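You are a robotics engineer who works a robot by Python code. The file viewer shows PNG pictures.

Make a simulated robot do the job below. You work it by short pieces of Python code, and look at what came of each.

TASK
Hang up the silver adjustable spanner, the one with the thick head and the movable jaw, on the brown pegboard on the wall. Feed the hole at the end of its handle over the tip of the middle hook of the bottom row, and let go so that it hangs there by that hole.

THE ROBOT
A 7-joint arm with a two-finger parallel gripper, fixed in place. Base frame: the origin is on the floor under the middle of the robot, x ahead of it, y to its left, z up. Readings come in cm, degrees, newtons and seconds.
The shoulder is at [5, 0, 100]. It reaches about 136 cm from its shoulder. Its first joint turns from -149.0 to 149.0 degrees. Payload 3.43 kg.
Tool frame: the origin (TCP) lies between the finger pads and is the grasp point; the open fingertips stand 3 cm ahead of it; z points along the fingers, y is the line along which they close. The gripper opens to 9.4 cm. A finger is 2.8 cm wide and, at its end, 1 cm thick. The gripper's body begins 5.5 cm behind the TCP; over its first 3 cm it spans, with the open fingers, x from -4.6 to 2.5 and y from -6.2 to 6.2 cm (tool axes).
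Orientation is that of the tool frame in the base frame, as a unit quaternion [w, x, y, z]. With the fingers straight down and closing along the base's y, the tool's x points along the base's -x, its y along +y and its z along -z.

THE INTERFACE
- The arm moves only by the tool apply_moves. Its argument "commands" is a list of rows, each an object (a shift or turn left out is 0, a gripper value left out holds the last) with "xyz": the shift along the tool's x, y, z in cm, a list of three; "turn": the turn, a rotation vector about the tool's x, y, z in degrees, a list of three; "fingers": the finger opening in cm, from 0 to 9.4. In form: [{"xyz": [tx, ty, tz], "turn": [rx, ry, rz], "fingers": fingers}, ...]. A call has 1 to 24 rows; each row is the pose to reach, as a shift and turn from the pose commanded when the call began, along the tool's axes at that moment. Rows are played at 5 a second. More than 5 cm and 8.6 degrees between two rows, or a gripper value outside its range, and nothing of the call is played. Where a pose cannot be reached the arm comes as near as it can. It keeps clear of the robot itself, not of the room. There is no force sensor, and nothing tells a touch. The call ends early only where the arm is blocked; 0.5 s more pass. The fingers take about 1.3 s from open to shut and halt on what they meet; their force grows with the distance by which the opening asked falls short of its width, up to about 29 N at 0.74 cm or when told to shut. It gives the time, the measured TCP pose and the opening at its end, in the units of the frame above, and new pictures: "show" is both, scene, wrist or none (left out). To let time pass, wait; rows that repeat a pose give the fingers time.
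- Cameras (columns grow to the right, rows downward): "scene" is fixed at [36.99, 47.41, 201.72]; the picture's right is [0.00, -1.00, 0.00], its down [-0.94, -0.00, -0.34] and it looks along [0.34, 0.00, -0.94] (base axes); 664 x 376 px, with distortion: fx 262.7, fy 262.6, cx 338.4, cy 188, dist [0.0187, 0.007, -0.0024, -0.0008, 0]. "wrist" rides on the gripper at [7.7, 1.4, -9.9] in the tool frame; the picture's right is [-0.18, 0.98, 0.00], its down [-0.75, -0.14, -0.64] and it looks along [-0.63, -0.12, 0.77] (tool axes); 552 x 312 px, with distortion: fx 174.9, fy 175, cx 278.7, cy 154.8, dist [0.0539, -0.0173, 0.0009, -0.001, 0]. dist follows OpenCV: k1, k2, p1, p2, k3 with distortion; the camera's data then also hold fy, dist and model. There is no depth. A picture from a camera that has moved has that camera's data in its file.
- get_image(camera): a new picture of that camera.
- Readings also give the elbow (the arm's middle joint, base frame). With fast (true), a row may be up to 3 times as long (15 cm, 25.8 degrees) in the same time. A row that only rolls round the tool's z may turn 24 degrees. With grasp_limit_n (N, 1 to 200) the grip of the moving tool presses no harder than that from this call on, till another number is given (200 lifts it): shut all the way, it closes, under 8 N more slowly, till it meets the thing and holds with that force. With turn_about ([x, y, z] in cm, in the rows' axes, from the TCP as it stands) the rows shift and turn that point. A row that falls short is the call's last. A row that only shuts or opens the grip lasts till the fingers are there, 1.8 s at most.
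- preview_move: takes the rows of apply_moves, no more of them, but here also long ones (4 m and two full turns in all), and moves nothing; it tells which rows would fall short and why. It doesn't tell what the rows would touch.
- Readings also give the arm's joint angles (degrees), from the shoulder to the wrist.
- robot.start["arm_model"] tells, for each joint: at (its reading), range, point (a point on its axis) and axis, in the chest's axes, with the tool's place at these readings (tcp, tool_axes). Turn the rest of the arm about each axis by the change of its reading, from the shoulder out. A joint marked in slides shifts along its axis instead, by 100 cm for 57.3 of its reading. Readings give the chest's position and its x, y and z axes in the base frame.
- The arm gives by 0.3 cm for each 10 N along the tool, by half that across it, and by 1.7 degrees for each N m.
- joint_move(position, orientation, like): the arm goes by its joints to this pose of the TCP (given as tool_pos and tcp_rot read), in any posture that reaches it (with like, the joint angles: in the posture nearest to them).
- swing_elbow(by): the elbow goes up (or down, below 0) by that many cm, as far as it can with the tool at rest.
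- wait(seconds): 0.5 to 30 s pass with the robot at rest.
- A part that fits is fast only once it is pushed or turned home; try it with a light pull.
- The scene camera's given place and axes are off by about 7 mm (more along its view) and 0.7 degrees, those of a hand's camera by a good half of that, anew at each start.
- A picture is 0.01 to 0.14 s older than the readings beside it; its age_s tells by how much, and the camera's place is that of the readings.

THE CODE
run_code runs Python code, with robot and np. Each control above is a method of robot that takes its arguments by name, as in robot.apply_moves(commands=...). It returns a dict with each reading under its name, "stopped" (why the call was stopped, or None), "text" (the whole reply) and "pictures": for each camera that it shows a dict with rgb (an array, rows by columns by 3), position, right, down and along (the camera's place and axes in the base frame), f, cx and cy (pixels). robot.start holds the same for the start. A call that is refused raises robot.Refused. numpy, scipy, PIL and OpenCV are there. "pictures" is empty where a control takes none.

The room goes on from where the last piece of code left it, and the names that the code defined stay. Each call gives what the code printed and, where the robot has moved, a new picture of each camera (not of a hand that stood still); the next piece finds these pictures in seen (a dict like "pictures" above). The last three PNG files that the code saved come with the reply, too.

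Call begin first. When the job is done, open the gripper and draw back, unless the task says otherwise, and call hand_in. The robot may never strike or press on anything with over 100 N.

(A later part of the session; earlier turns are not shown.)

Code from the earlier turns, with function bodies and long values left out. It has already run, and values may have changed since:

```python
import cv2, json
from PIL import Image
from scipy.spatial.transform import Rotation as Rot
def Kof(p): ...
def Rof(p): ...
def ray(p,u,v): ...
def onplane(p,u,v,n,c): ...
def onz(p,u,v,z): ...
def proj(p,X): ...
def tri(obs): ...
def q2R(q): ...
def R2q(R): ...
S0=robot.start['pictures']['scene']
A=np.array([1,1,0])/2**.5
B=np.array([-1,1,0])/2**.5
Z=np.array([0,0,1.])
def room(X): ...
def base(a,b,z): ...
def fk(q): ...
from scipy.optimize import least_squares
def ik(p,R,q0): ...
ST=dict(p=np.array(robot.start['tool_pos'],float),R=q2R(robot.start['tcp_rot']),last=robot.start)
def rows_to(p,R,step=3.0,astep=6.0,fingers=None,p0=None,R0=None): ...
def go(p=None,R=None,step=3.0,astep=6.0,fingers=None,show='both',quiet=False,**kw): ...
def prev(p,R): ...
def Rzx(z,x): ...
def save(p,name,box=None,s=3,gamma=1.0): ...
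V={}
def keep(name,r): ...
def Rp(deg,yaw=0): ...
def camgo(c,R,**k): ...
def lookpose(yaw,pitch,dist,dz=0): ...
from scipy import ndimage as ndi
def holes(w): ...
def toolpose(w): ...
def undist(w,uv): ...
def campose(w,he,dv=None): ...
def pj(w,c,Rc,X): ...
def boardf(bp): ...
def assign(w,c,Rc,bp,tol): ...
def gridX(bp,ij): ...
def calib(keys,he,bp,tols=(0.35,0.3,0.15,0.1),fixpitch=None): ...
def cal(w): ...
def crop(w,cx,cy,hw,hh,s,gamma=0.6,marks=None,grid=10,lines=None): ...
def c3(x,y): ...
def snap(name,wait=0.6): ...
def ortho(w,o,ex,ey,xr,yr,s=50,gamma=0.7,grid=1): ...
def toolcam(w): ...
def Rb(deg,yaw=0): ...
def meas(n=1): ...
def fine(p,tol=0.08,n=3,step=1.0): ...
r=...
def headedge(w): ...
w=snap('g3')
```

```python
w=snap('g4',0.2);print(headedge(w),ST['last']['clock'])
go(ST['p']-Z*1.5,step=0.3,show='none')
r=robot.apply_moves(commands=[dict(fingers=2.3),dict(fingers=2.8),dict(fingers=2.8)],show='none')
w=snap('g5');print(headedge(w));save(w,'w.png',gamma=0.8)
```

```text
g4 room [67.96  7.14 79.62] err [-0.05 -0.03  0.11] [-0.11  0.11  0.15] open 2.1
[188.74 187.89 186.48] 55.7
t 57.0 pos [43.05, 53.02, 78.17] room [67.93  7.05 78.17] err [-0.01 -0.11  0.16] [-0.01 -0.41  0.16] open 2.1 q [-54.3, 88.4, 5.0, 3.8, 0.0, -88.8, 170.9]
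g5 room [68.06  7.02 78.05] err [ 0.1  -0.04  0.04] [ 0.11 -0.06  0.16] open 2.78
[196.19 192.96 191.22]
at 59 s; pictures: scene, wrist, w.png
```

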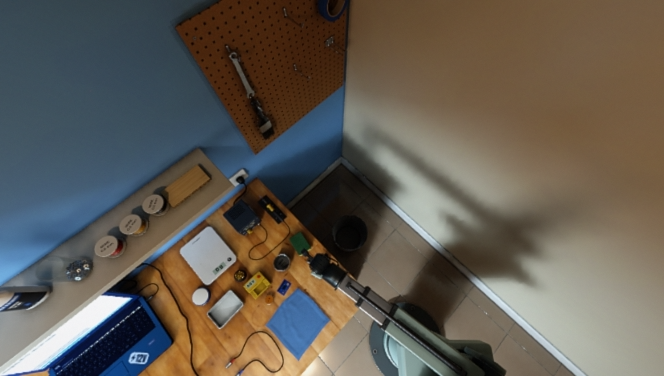

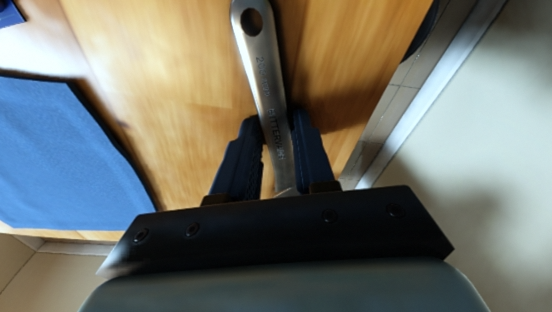

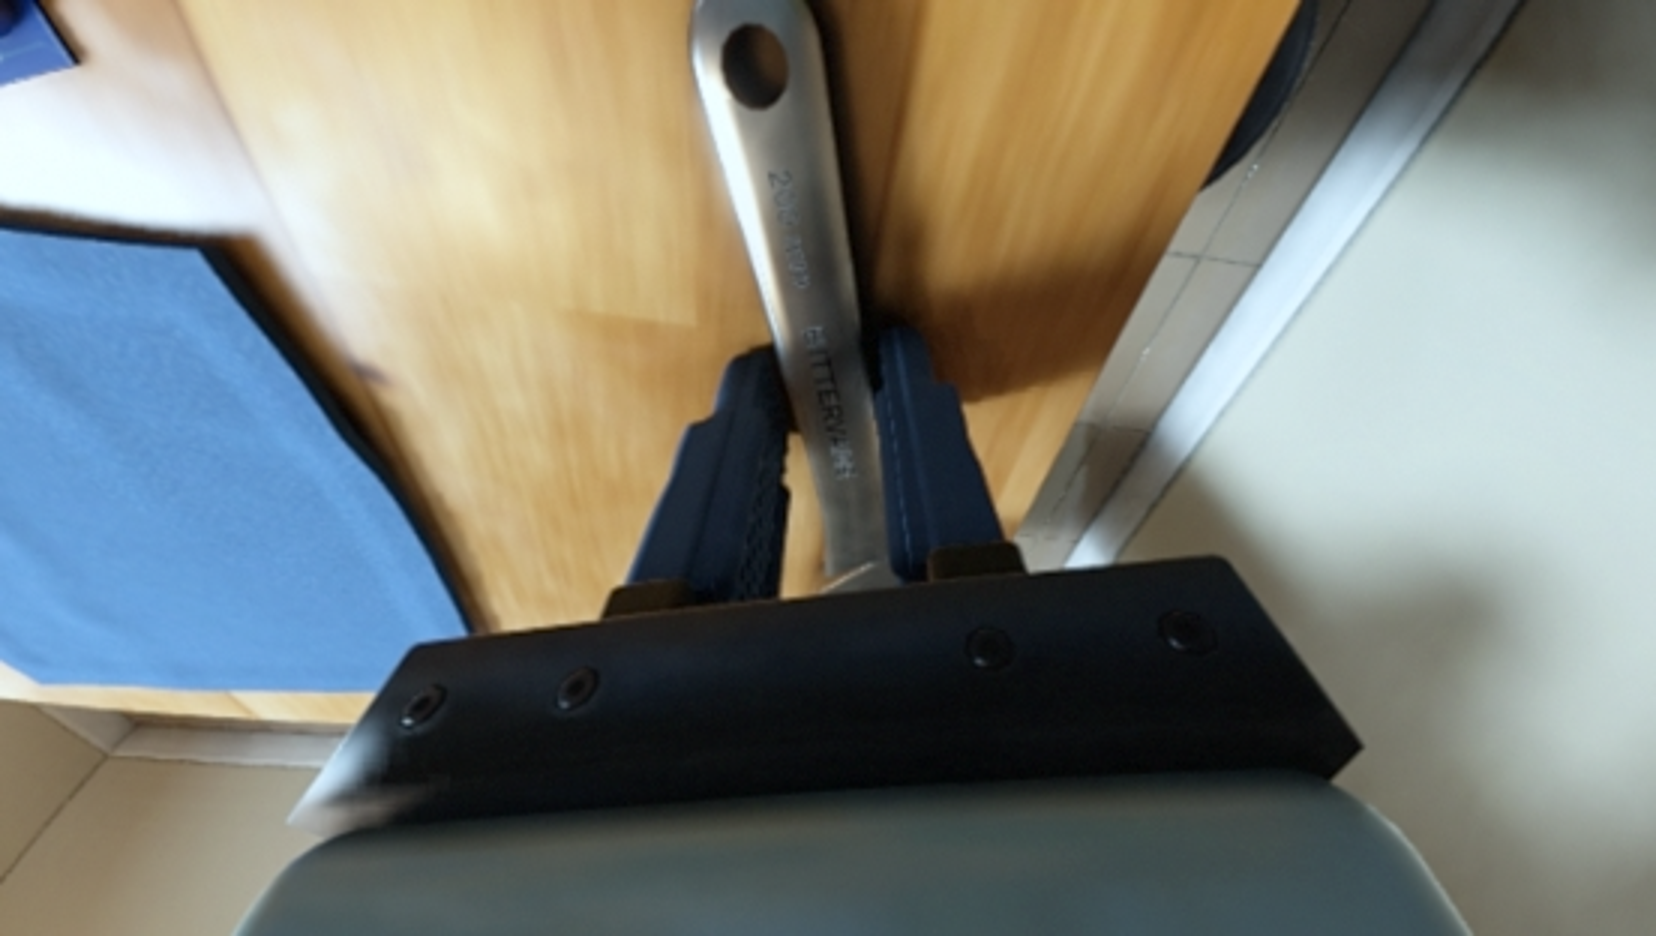

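```python
T=toolcam(V['g0'])
def rimfit(w,c0=(252,22),ax=(11.2,14.5),show=None):
    im=cv2.GaussianBlur(w['rgb'].astype(np.float32),(0,0),0.6);c=np.array(c0,float)
    for it in range(2):
        pts=[]
        for t in np.linspace(0,2*np.pi,48,endpoint=False):
            d=np.array([[np.cos(-.2),-np.sin(-.2)],[np.sin(-.2),np.cos(-.2)]])@np.array([ax[0]*np.cos(t),ax[1]*np.sin(t)])
            s=np.linspace(0.78,1.3,53);P=c+s[:,None]*d
            v=np.stack([ndi.map_coordinates(im[...,k],[P[:,1],P[:,0]],order=3,mode='nearest') for k in range(3)],1)
            g=np.linalg.norm(np.gradient(v,axis=0),axis=1);pts.append(P[np.argmax(g)])
        pts=np.array(pts,np.float32);c=np.array(cv2.fitEllipse(pts)[0])
    return pts
def circ(pts,z):
    P=np.array([onplane(T,u,v,[0,0,1],z) for u,v in pts])[:,:2]
    s=least_squares(lambda x:np.linalg.norm(P-x[:2],axis=1)-x[2],np.r_[P.mean(0),.55],loss='cauchy',f_scale=0.015);return s.x
for k in ('g0','g1','g2','g3','g4','g5'):
    x=circ(rimfit(V[k]),2.35);print(k,np.round(x,3))
# clearance planning in the (a,z) plane
tipR=np.array([114.40,126.94]);kneeR=np.array([115.15,125.12]);rootR=np.array([122.3,124.95])
wire=np.r_[np.linspace(tipR,kneeR,80),np.linspace(kneeR,rootR,250)]
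def clear(H,psi,D=1.08,t=0.75,d=0.46):
    n=np.array([np.sin(np.radians(psi)),-np.cos(np.radians(psi))]);u=np.array([-n[1],n[0]])
    x=(wire-H)@u;z=(wire-H)@n
    return (np.hypot(np.maximum(D/2-np.abs(x),0),np.maximum(np.abs(z)-t/2,0))-d/2).min()
e1=(kneeR-tipR)/np.linalg.norm(kneeR-tipR);e2=(rootR-kneeR)/np.linalg.norm(rootR-kneeR);inw=(e2-e1)/np.linalg.norm(e2-e1)
PATH=[(kneeR-e1*1.9,30),(kneeR-e1*1.3,30),(kneeR-e1*0.8,33),(kneeR-e1*0.4+inw*0.04,42),(kneeR+inw*0.12,55),(kneeR+e2*0.4+inw*0.04,68),(kneeR+e2*0.8,77),(kneeR+e2*1.5,83),(kneeR+e2*4,86)]
for H,ps in PATH:print(H,ps,round(clear(H,ps),2))
def check(wps):
    q=np.array(ST['last']['joint angles'],float);p0,R0=ST['p'],ST['R']
    for p,R in wps:
        rv=Rot.from_matrix(R0.T@R).as_rotvec()
        for s in (0.25,0.5,0.75,1):
            pp=p0+(p-p0)*s;RR=R0@Rot.from_rotvec(rv*s).as_matrix();q,e=ik(pp,RR,q);print(q,round(e,2),'head',room(pp+RR@[-13,0,3.3]))
        p0,R0=p,R
WP=[(base(68.6,7.1,82),Rb(3,19)),(base(84,-5,104),Rb(80,15)),(base(100,-34.25,121),Rb(80,0))]
check(WP)
```

```text
g0 [ 6.91 -0.05  0.59]
g1 [ 6.9  -0.08  0.6 ]
g2 [ 6.89 -0.1   0.61]
g3 [ 6.86 -0.13  0.62]
g4 [ 6.86 -0.13  0.62]
g5 [ 6.92 -0.08  0.59]
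[114.43 126.88] 30 0.26
[114.65 126.32] 30 0.26
[114.85 125.86] 33 0.23
[115.02 125.52] 42 0.14
[115.22 125.22] 55 0.11
[115.57 125.14] 68 0.13
[115.95 125.1 ] 77 0.22
[116.65 125.08] 83 0.27
[119.15 125.02] 86 0.29
[-54.33  89.13   4.37   4.37   0.12 -88.39 170.7 ] 0.0 head [55.89  2.98 75.54]
[-54.26  90.     4.33   4.33   0.25 -88.52 170.51] 0.0 head [56.09  2.96 76.37]
[-54.2   90.87   4.3    4.3    0.38 -88.65 170.32] 0.0 head [56.29  2.95 77.19]
[-54.13  91.74   4.28   4.28   0.51 -88.79 170.14] 0.0 head [56.49  2.93 78.02]
[-50.03  95.55   3.49   3.49   4.61 -73.77 166.43] 0.0 head [62.22  0.66 79.52]
[-45.85  97.57   3.03   3.03  11.99 -57.67 160.84] 0.0 head [69.12 -1.29 81.92]
[-41.99  97.87   3.     3.    25.06 -41.23 150.67] 0.0 head [76.84 -3.04 85.55]
[-38.91  96.9    3.51   3.51  51.41 -26.96 128.01] 0.0 head [84.96 -4.74 90.62]
[-34.04 100.02   4.98   4.98  48.47 -29.82 131.54] 0.0 head [ 88.97 -12.12  94.87]
[-29.86 102.61   6.64   6.64  45.86 -31.89 134.67] 0.0 head [ 92.98 -19.5   99.12]
[-26.27 104.74   8.45   8.45  43.31 -33.3  137.66] 0.0 head [ 96.99 -26.87 103.37]
[-23.2  106.49  10.38  10.38  40.65 -34.16 140.64] 0.0 head [100.99 -34.25 107.62]
at 59 s; pictures: none, as the robot has not moved
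```

```python
r=robot.apply_moves(commands=[dict(fingers=0),dict(fingers=0)],show='none');print(r['opening'])
w=snap('g6',0.2);print(circ(rimfit(w),2.35),headedge(w))
assert 1.9<ST['last']['opening']<2.3
def through(wps,show='none'):
    p0,R0=ST['p'],ST['R'];rows=[]
    for p,R in wps:
        rows.append(dict(xyz=(R0.T@(p-p0)).tolist(),turn=np.degrees(Rot.from_matrix(R0.T@R).as_rotvec()).tolist()))
    r=robot.apply_moves(commands=rows,show=show);ST['p'],ST['R']=wps[-1][0].copy(),wps[-1][1].copy();ST['last']=r
    ep=np.array(r['tool_pos'])-ST['p'];er=np.degrees(Rot.from_matrix(ST['R'].T@q2R(r['tcp_rot'])).as_rotvec())
    print('t',r['clock'],'room',room(r['tool_pos']),'err',room(ep),er,'open',r['opening'],'q',r['joint angles'],r['stopped'])
    if r['stopped'] or np.linalg.norm(ep)>1: raise RuntimeError(r['text'])
    return r
def seg(p0,R0,p1,R1,ss):
    rv=Rot.from_matrix(R0.T@R1).as_rotvec();return [(p0+(p1-p0)*s,R0@Rot.from_rotvec(rv*s).as_matrix()) for s in ss]
wps=seg(ST['p'],ST['R'],*WP[0],[0.15,0.5,1])+seg(*WP[0],*WP[1],np.linspace(0,1,13)[1:])
through(wps)
w=snap('c1',0.2)
print(circ(rimfit(w),2.35),headedge(w));save(w,'w.png',gamma=0.7)
```

```text
2.1
g6 room [68.06  7.02 78.05] err [ 0.1  -0.05  0.04] [ 0.1  -0.14  0.16] open 2.1
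[ 6.92 -0.07  0.59] [195.88 192.95 191.2 ]
t 63.7 room [ 84.13  -4.99 104.42] err [0.13 0.01 0.42] [ 0.04  0.22 -0.07] open 0.01 q [-39.0, 97.2, 4.1, 3.0, 51.0, -27.1, 128.5] None
c1 room [ 84.06  -4.94 104.33] err [0.   0.09 0.33] [ 0.14  0.16 -0.06] open 0.01
[ 6.88 -0.02  0.57] [181.25 181.83 182.58]
at 64 s; pictures: scene, wrist, w.png
```

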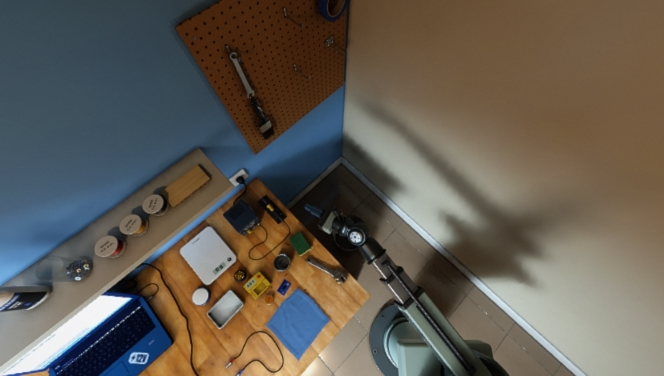

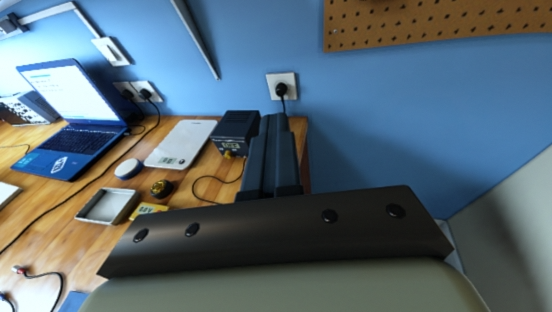

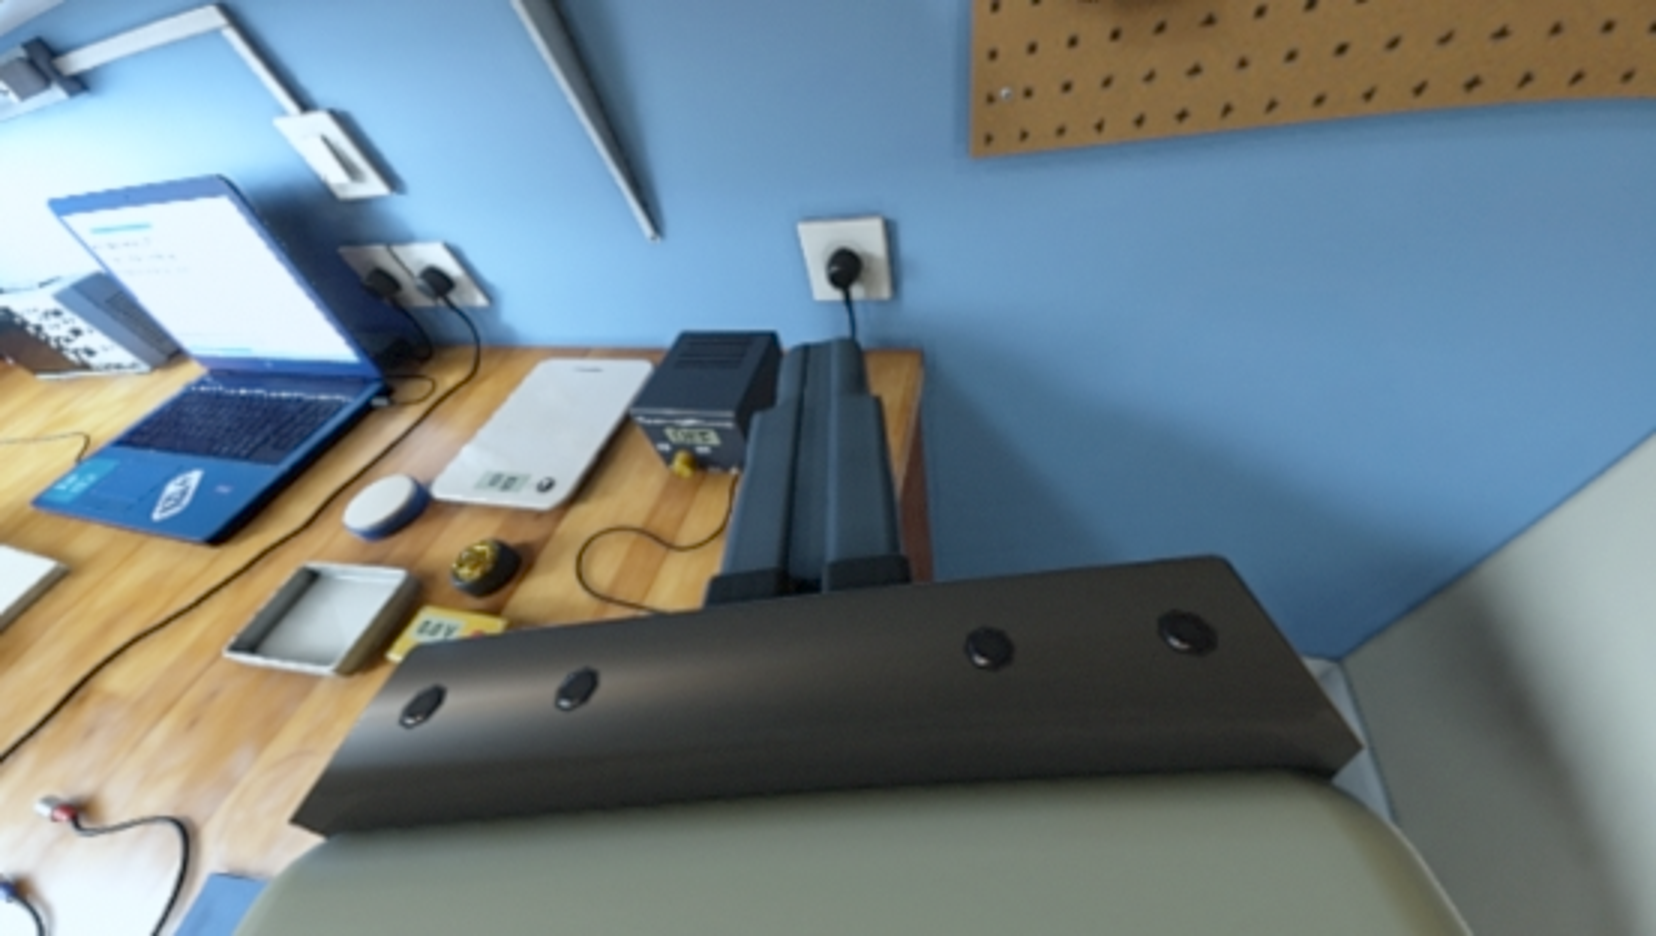

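```python
Image.fromarray(np.hstack([crop(s,325,268,45,40,8,0.8) for s in (S0,V['c1']['scene'])])).save('c.png')
go(base(70,6,92),Rb(0,22),fingers=5,show='none')
w=snap('d1');save(w,'w.png',gamma=0.8)
Image.fromarray(ortho(cal(w),base(0,0,75.75),A,B,(52,80),(-2,13),55)).save('o.png')
```

```text
t 67.2 pos [45.35, 53.76, 91.83] room [70.08  5.95 91.83] err [ 0.1   0.02 -0.17] [-0.19 -0.13  0.16] open 5.02 q [-53.2, 100.0, 5.8, 4.7, -0.2, -100.1, 166.3]
d1 room [70.06  5.93 91.85] err [ 0.09 -0.   -0.15] [-0.03 -0.08  0.16] open 5.02
at 68 s; pictures: scene, wrist, c.png, w.png, o.png
```

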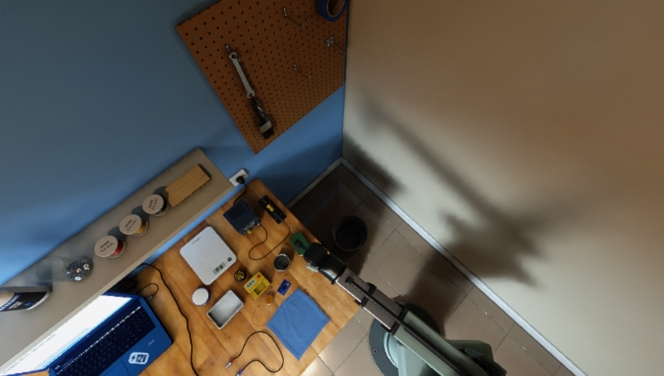

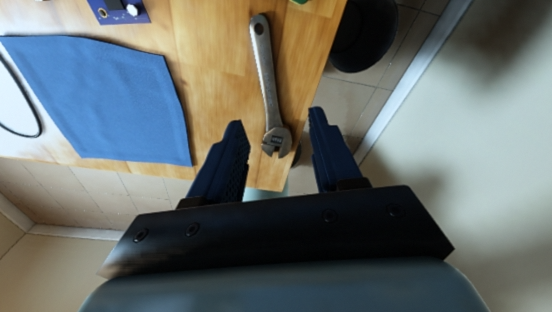

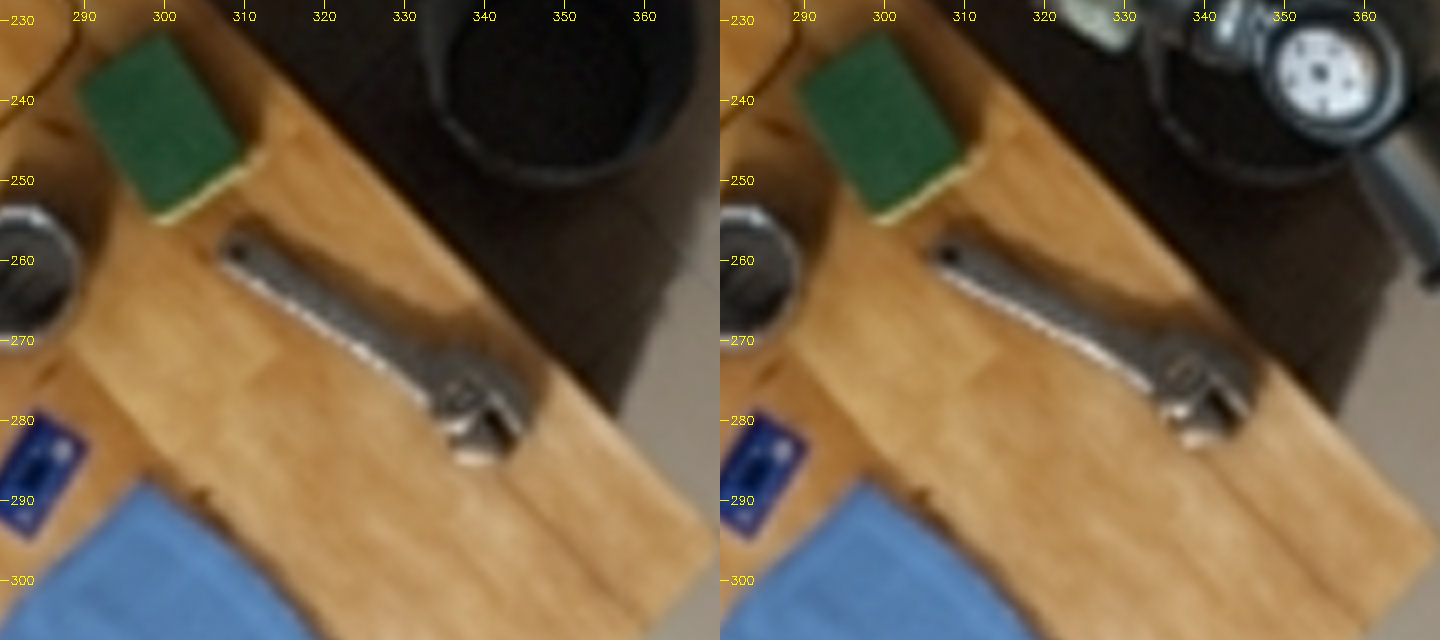

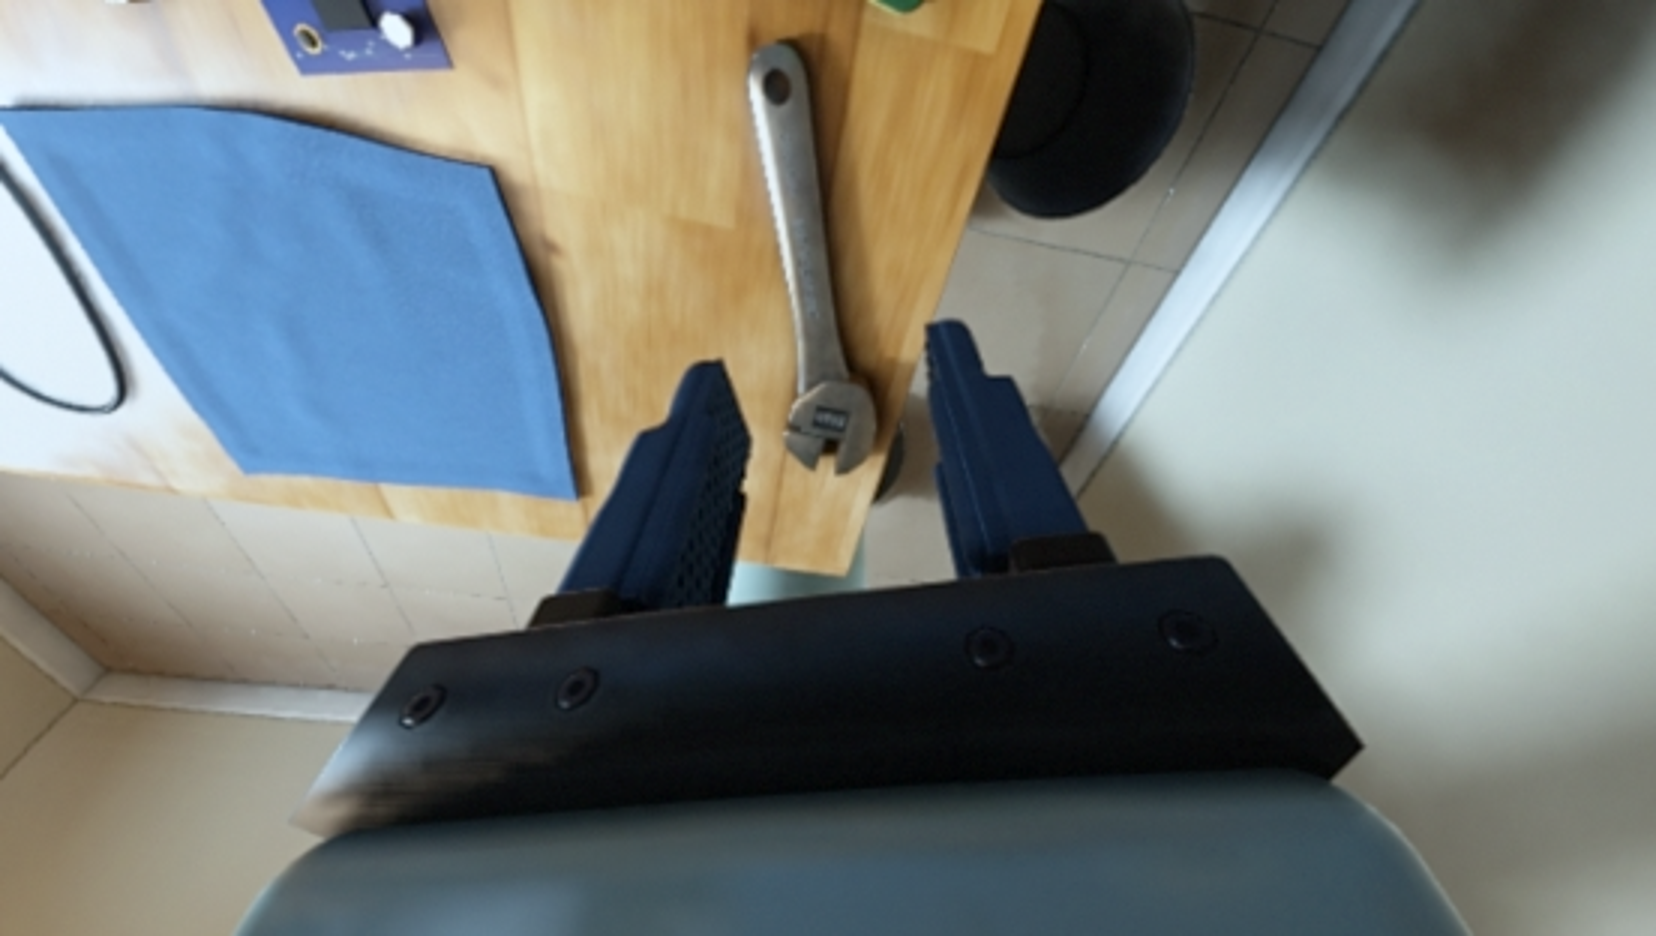

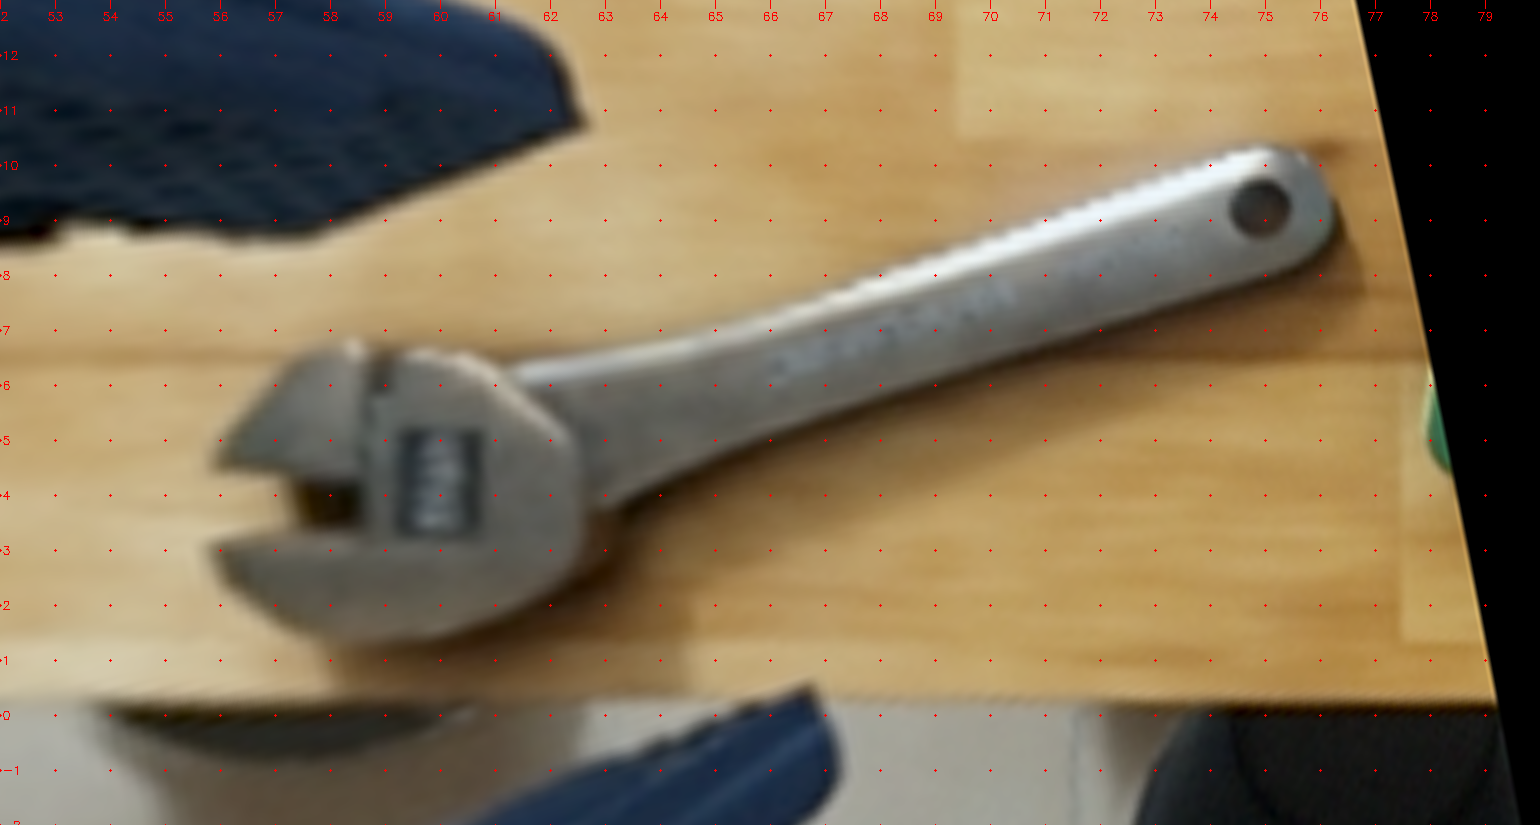

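```python
yaw=18.9;U=Rot.from_rotvec(Z*np.radians(yaw)).apply(A);Wd=np.cross(Z,U)
H0=base(74.92,9.2,75.72)
def at(L,z): p=H0-U*L;p[2]=z;return p
go(at(6.3,81),Rb(0,yaw),fingers=4.4,show='none');snap('d2',0.2)
go(at(11,82),show='none');snap('d3',0.2)
Image.fromarray(np.vstack([ortho(cal(V[k]),np.r_[H0[:2],z],U,Wd,(-21,2),(-3.5,3.5),65) for k,z in (('d2',75.8),('d3',76.0))])).save('o.png')
```

```text
t 69.2 pos [43.74, 54.05, 80.79] room [69.15  7.29 80.79] err [ 0.04  0.23 -0.21] [-0.04 -0.16  0.05] open 4.44 q [-54.4, 90.7, 5.2, 4.2, 0.0, -90.8, 170.6]
d2 room [69.04  7.24 80.8 ] err [ 0.    0.11 -0.2 ] [ 0.03 -0.09  0.07] open 4.44
t 70.3 pos [41.56, 49.69, 81.74] room [64.52  5.75 81.74] err [-0.07  0.09 -0.26] [-0.    0.    0.05] open 4.44 q [-53.6, 91.7, 3.8, 2.8, 0.0, -91.7, 169.9]
d3 room [64.57  5.72 81.75] err [-0.02  0.1  -0.25] [ 0.03 -0.03  0.08] open 4.44
at 71 s; pictures: scene, wrist, o.png
```

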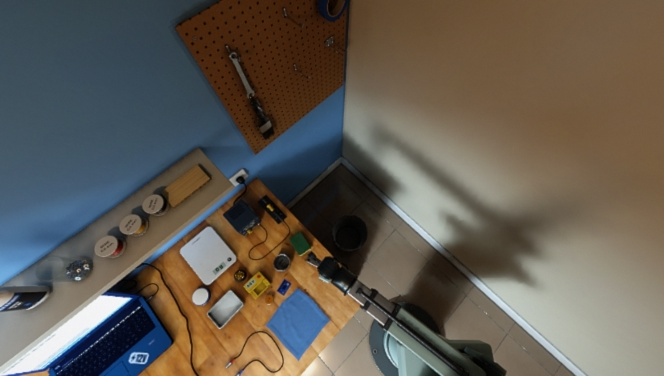

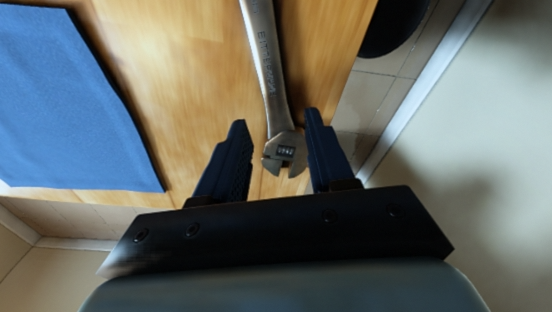

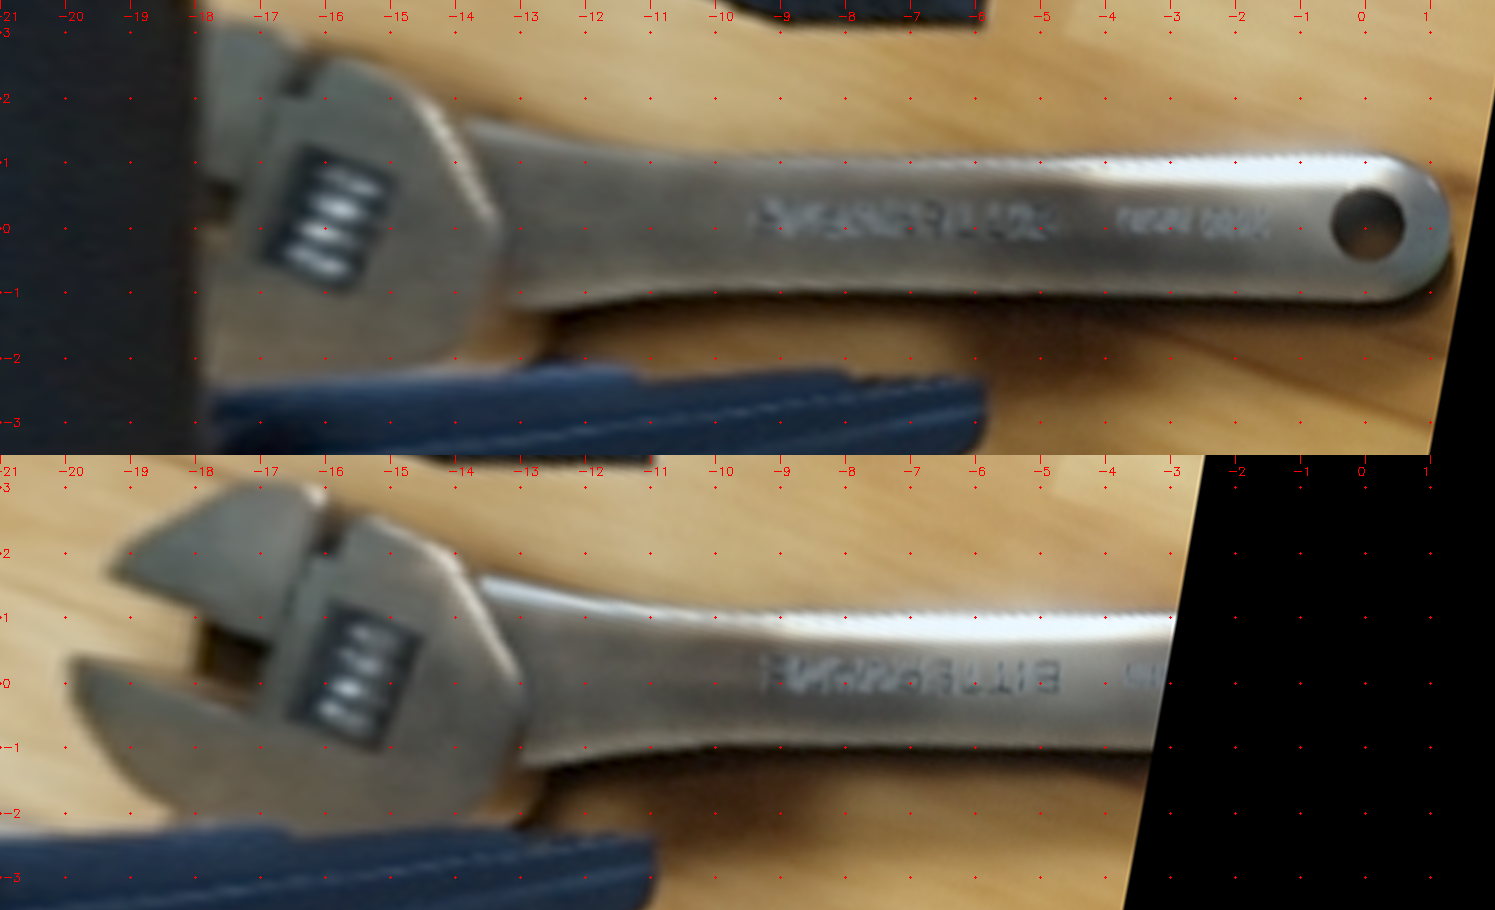

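```python
G=at(10.6,78.03)+Wd*0.06
go(G+Z*1.0,step=1,show='none');fine(G+Z*1.0,0.12)
go(ST['p']-Z*0.8,step=0.4,show='none');fine(G,0.1,2)
w=snap('e0',0.2)
r=robot.apply_moves(commands=[dict(fingers=3.2),dict(fingers=2.6),dict(fingers=2.2),dict(fingers=0),dict(fingers=0)],show='none');print(r['opening'],r['tool_pos'])
w=snap('e1',0.6)
go(ST['p']+Z*1.5,step=0.25,show='none')
snap('e2',0.2);robot.wait(seconds=8);snap('e3',0.2)
Image.fromarray(np.hstack([crop(V[k],272,100,35,100,5,0.7) for k in ('e0','e1','e2','e3')])).save('c.png')
```

```text
t 71.6 pos [41.73, 50.01, 78.84] room [64.87  5.85 78.84] err [-0.02  0.02 -0.19] [-0.04 -0.16  0.05] open 4.44 q [-53.6, 88.9, 3.9, 3.0, 0.0, -89.0, 169.8]
  fine err [0.06 0.06 0.14]
  fine err [0.01 0.04 0.07]
t 73.5 pos [41.76, 50.19, 78.35] room [65.02  5.96 78.35] err [ 0.    0.11 -0.02] [-0.04 -0.16  0.05] open 4.44 q [-53.7, 88.4, 4.0, 3.0, 0.0, -88.5, 170.0]
  fine err [-0.15 -0.09 -0.29]
  fine err [0.09 0.02 0.04]
e0 room [64.83  5.77 78.08] err [-0.01 -0.06 -0.05] [ 0.01 -0.09  0.09] open 4.44
2.48 [41.74, 49.95, 78.08]
e1 room [64.82  5.78 78.09] err [-0.02 -0.06 -0.04] [ 0.01 -0.09  0.09] open 2.48
t 79.5 pos [41.91, 50.02, 79.64] room [65.    5.73 79.64] err [0.14 0.04 0.01] [-0.04 -0.16  0.05] open 2.48 q [-53.6, 89.7, 4.0, 3.0, 0.0, -89.7, 169.9]
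e2 room [65.    5.76 79.66] err [0.11 0.06 0.03] [ 0.05 -0.1   0.12] open 2.48
e3 room [65.    5.76 79.65] err [0.11 0.06 0.02] [ 0.05 -0.1   0.12] open 2.48
at 88 s; pictures: scene, wrist, c.png
```

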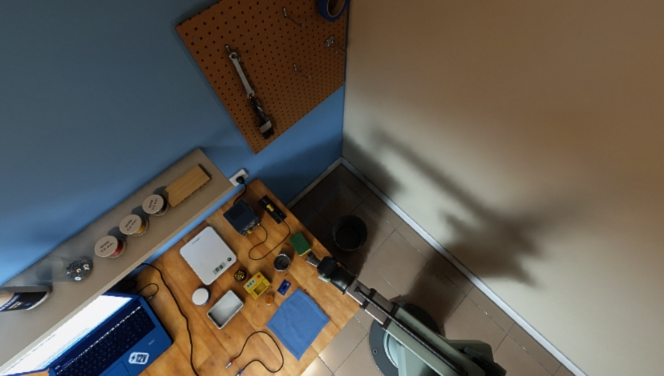

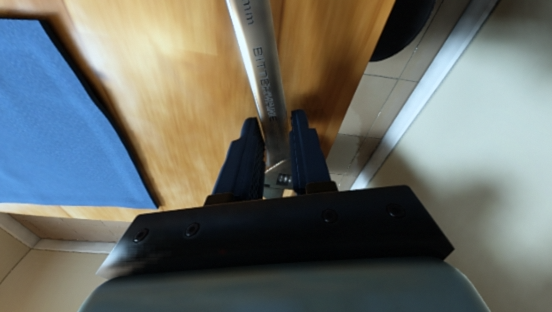

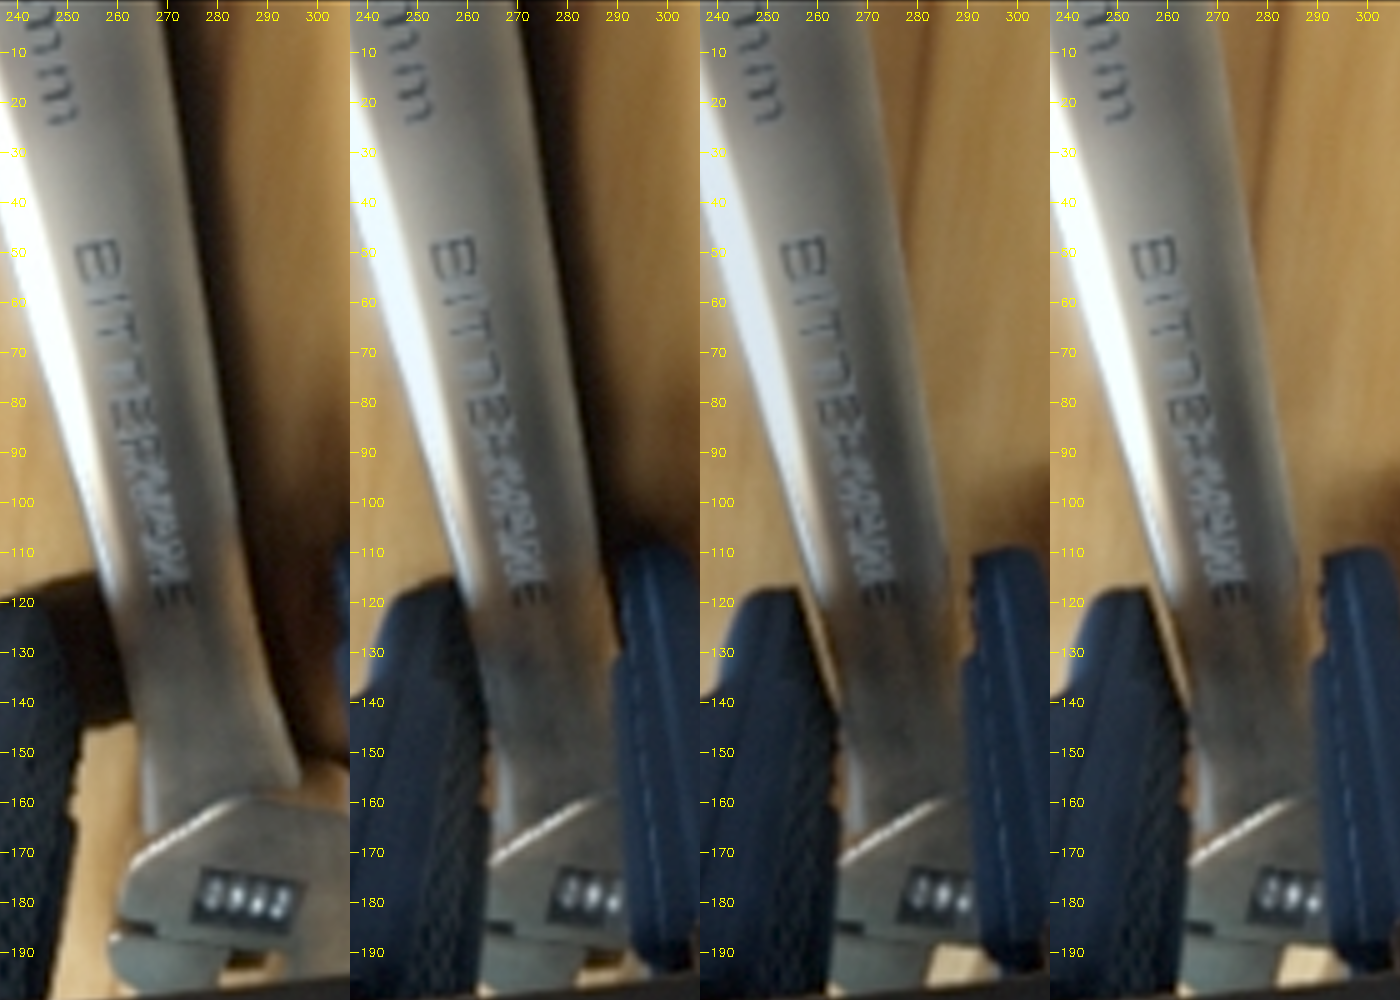

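```python
def hp(w):
    g=np.log(w['rgb'].astype(np.float32).mean(2)+8);return cv2.GaussianBlur(g,(0,0),0.7)-cv2.GaussianBlur(g,(0,0),2.5)
PATCH=dict(mm=(243,8,256,28),B=(251,44,265,64),worm=(272,169,287,187))
def track(w,ref,R=8):
    a,b=hp(ref),hp(w);out={}
    for k,(x0,y0,x1,y1) in PATCH.items():
        up=lambda im:cv2.resize(im,None,fx=8,fy=8,interpolation=cv2.INTER_CUBIC)
        t=up(a[y0:y1,x0:x1]);s=up(b[y0-R:y1+R,x0-R:x1+R]);m=cv2.matchTemplate(s,t,cv2.TM_CCOEFF_NORMED)
        j,i=np.unravel_index(np.argmax(m),m.shape);out[k]=(i/8-R,j/8-R,round(float(m.max()),2))
    return out
for k in ('e0','e2','e3'):print(k,track(V[k],V['e1']))
go(ST['p']+B*4,step=0.8,show='none')
p0=ST['p'].copy();R0=ST['R'].copy()
through([(p0+Z*z,R0) for z in (2,2,0,0,2,0,0)])
w=snap('e4',0.2);print(track(w,V['e1']))
```

```text
e0 {'mm': (np.float64(-1.125), np.float64(0.5), 0.94), 'B': (np.float64(-1.25), np.float64(0.375), 0.91), 'worm': (np.float64(-1.25), np.float64(0.25), 0.99)}
e2 {'mm': (np.float64(0.0), np.float64(0.0), 1.0), 'B': (np.float64(0.0), np.float64(0.0), 0.99), 'worm': (np.float64(0.0), np.float64(0.0), 0.99)}
e3 {'mm': (np.float64(0.0), np.float64(0.0), 0.99), 'B': (np.float64(0.0), np.float64(-0.125), 0.97), 'worm': (np.float64(0.0), np.float64(0.125), 0.99)}
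t 89.9 pos [39.32, 52.93, 79.75] room [65.23  9.62 79.75] err [0.38 0.12 0.12] [-0.    0.   -0.37] open 2.48 q [-57.0, 89.7, 4.2, 3.2, 0.0, -89.8, 172.7]
t 92.1 room [65.05  9.55 79.73] err [ 0.17 -0.25  0.1 ] [-0.    0.   -0.37] open 2.48 q [-57.0, 89.7, 4.1, 3.2, 0.0, -89.8, 172.7] None
e4 room [65.01  9.54 79.73] err [ 0.28 -0.09  0.1 ] [ 0.02 -0.05 -0.33] open 2.48
{'mm': (np.float64(0.0), np.float64(0.0), 0.99), 'B': (np.float64(0.125), np.float64(-0.125), 0.97), 'worm': (np.float64(0.0), np.float64(0.125), 0.99)}
at 92 s; pictures: scene, wrist
```

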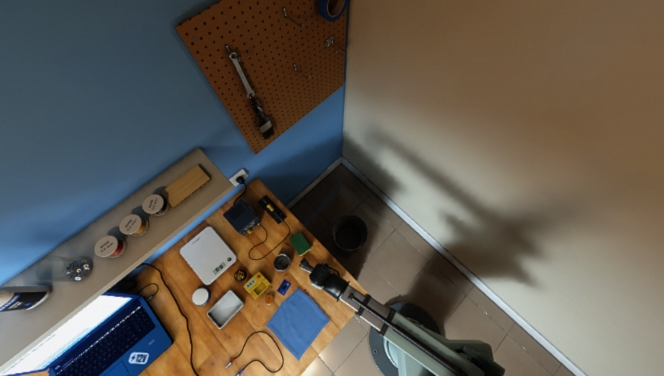

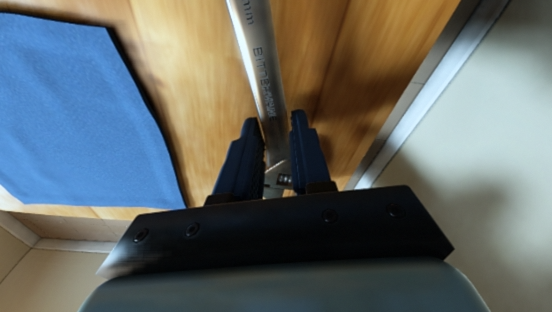

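```python
go(R=Rb(0,25),show='none')
w=V['e0'];Hw=H0+0.05*U+0.05*Wd
print('hole in tool from poses',(Hw-w['P'])@w['Q'])
sl=np.radians(1.5);ex=np.array([np.cos(sl),0,np.sin(sl)]);ey=np.array([0,1.,0])
Hg=np.array([6.91,-0.05,2.35]);He=np.array([10.65,0,2.37])
og=ortho(toolcam(V['g0']),Hg,ex,ey,(-11,1.5),(-1.6,1.6),110,grid=100)
oe=ortho(toolcam(V['e1']),He,ex,ey,(-11,1.5),(-1.6,1.6),110,grid=100)
def hp2(im):
    g=np.log(im.astype(np.float32).mean(2)+8);return cv2.GaussianBlur(g,(0,0),4)-cv2.GaussianBlur(g,(0,0),14)
a,b=hp2(og),hp2(oe)
for nm,(x0,x1) in dict(mm=(-3.95,-3.2),BIT=(-6.2,-4.5),end=(-9.4,-8.2)).items():
    i0,i1=int((x0+11)*110),int((x1+11)*110);j0,j1=int(1.2*110),int(2.0*110)
    m=cv2.matchTemplate(a[j0-30:j1+30,i0-30:i1+30],b[j0:j1,i0:i1],cv2.TM_CCOEFF_NORMED);j,i=np.unravel_index(np.argmax(m),m.shape)
    print(nm,'e1 minus g0 in x,y',-(i-30)/110,(j-30)/110,m.max())
Image.fromarray(np.vstack([ortho(toolcam(V['g0']),Hg,ex,ey,(-11,1.5),(-1.6,1.6),110),ortho(toolcam(V['e1']),He,ex,ey,(-11,1.5),(-1.6,1.6),110)])).save('o.png')
```

```text
t 93.8 pos [39.24, 52.75, 79.71] room [65.05  9.55 79.71] err [ 0.3  -0.06  0.08] [ 0.07 -0.09 -0.21] open 2.48 q [-57.0, 89.7, 4.1, 3.2, 0.0, -89.8, 167.0]
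hole in tool from poses [10.71 -0.04  2.34]
mm e1 minus g0 in x,y 0.16363636363636364 0.2727272727272727 0.25835374
BIT e1 minus g0 in x,y 0.00909090909090909 -0.05454545454545454 0.25501955
end e1 minus g0 in x,y -0.01818181818181818 -0.03636363636363636 0.53870213
at 94 s; pictures: scene, wrist, o.png
```

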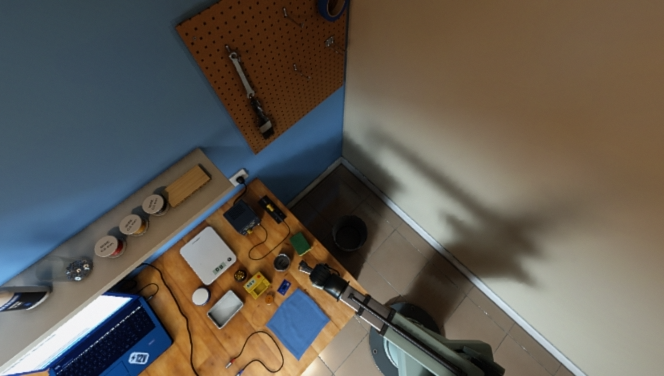

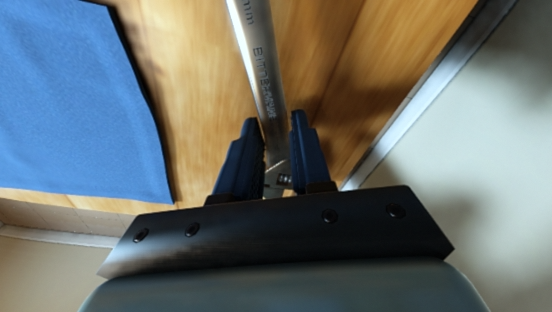

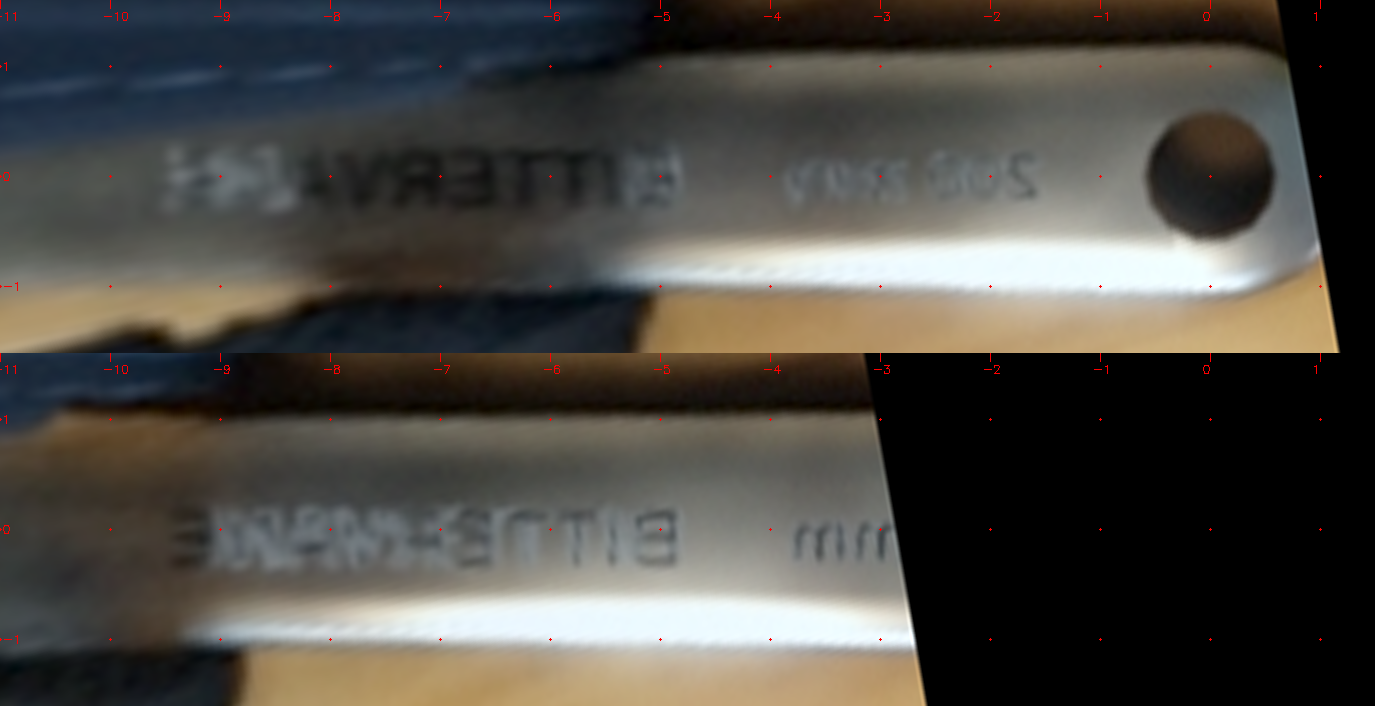

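```python
WP=[(base(66,9,86),Rb(15,26)),(base(74,6,93),Rb(45,22)),(base(85,-15,112),Rb(45,5)),(base(98,-33,125),Rb(45,0))]
check(WP)
def tk(name):
    w=snap(name,0.2);t=track(w,V['e1']);print('   ',{k:tuple(float(x) for x in v) for k,v in t.items()});return w,t
go(*WP[0],step=0.8,astep=3,show='none');tk('f1')
go(*WP[1],step=1.2,astep=3,show='none');tk('f2')
robot.wait(seconds=4);w,t=tk('f3')
Image.fromarray(np.hstack([crop(V[k],272,100,35,100,5,0.7) for k in ('e1','f1','f2','f3')])).save('c.png')
```

```text
[-56.75  91.09   3.37   3.37   0.9  -87.45 166.5 ] 0.0 head [53.62  4.16 77.08]
[-56.21  92.49   3.08   3.08   1.88 -85.23 165.68] 0.0 head [54.19  4.04 77.85]
[-55.65  93.86   2.82   2.82   2.96 -83.   164.83] 0.0 head [54.81  3.94 78.63]
[-55.07  95.18   2.57   2.57   4.13 -80.75 163.93] 0.0 head [55.48  3.87 79.45]
[-53.52  96.11   2.43   2.43   6.29 -74.49 162.95] 0.0 head [58.27  3.68 79.73]
[-52.01  96.74   2.33   2.33   8.83 -68.01 161.73] 0.0 head [61.24  3.55 80.14]
[-50.57  97.06   2.28   2.28  11.81 -61.33 160.18] 0.0 head [64.37  3.47 80.72]
[-49.23  97.08   2.28   2.28  15.38 -54.47 158.16] 0.0 head [67.64  3.43 81.47]
[-44.98 101.26   3.13   3.13  14.66 -58.51 159.45] 0.0 head [70.22 -1.34 86.22]
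[-41.08 104.94   4.17   4.17  13.87 -62.   160.88] 0.0 head [72.83 -6.1  90.97]
[-37.54 108.14   5.36   5.36  12.97 -64.95 162.45] 0.0 head [ 75.48 -10.85  95.72]
[-34.33 110.87   6.7    6.7   11.94 -67.4  164.14] 0.0 head [ 78.17 -15.6  100.47]
[-31.55 112.04   8.11   8.11  12.96 -68.85 162.91] 0.0 head [ 81.41 -19.95 103.72]
[-29.07 113.03   9.58   9.58  13.76 -70.08 161.98] 0.0 head [ 84.65 -24.3  106.97]
[-26.85 113.87  11.09  11.09  14.37 -71.11 161.28] 0.0 head [ 87.89 -28.65 110.22]
[-24.86 114.59  12.63  12.63  14.84 -71.97 160.78] 0.0 head [ 91.14 -33.   113.47]
t 96.1 pos [40.59, 52.9, 86.12] room [66.11  8.7  86.12] err [ 0.28 -0.13  0.12] [ 0.09 -0.11  0.14] open 2.48 q [-54.9, 95.2, 3.0, 2.1, 4.3, -80.8, 163.8]
f1 room [66.11  8.73 86.05] err [ 0.27 -0.11  0.05] [ 0.05 -0.08  0.09] open 2.48
    {'mm': (0.125, 0.0, 0.99), 'B': (0.0, -0.125, 0.93), 'worm': (0.0, 0.0, 0.97)}
t 98.9 pos [48.27, 56.51, 92.99] room [74.09  5.83 92.99] err [ 0.19 -0.06 -0.01] [ 0.09  0.15 -0.17] open 2.48 q [-49.2, 97.0, 2.7, 1.8, 15.4, -54.5, 157.9]
f2 room [74.05  5.87 92.99] err [ 0.12 -0.06 -0.01] [-0.01 -0.02 -0.16] open 2.48
    {'mm': (0.125, 0.0, 0.96), 'B': (0.0, -0.125, 0.92), 'worm': (0.25, 0.125, 0.94)}
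f3 room [74.04  5.86 92.99] err [ 0.13 -0.06 -0.01] [-0.01 -0.03 -0.16] open 2.48
    {'mm': (0.125, 0.0, 0.97), 'B': (0.0, -0.25, 0.92), 'worm': (0.25, 0.125, 0.94)}
at 104 s; pictures: scene, wrist, c.png
```

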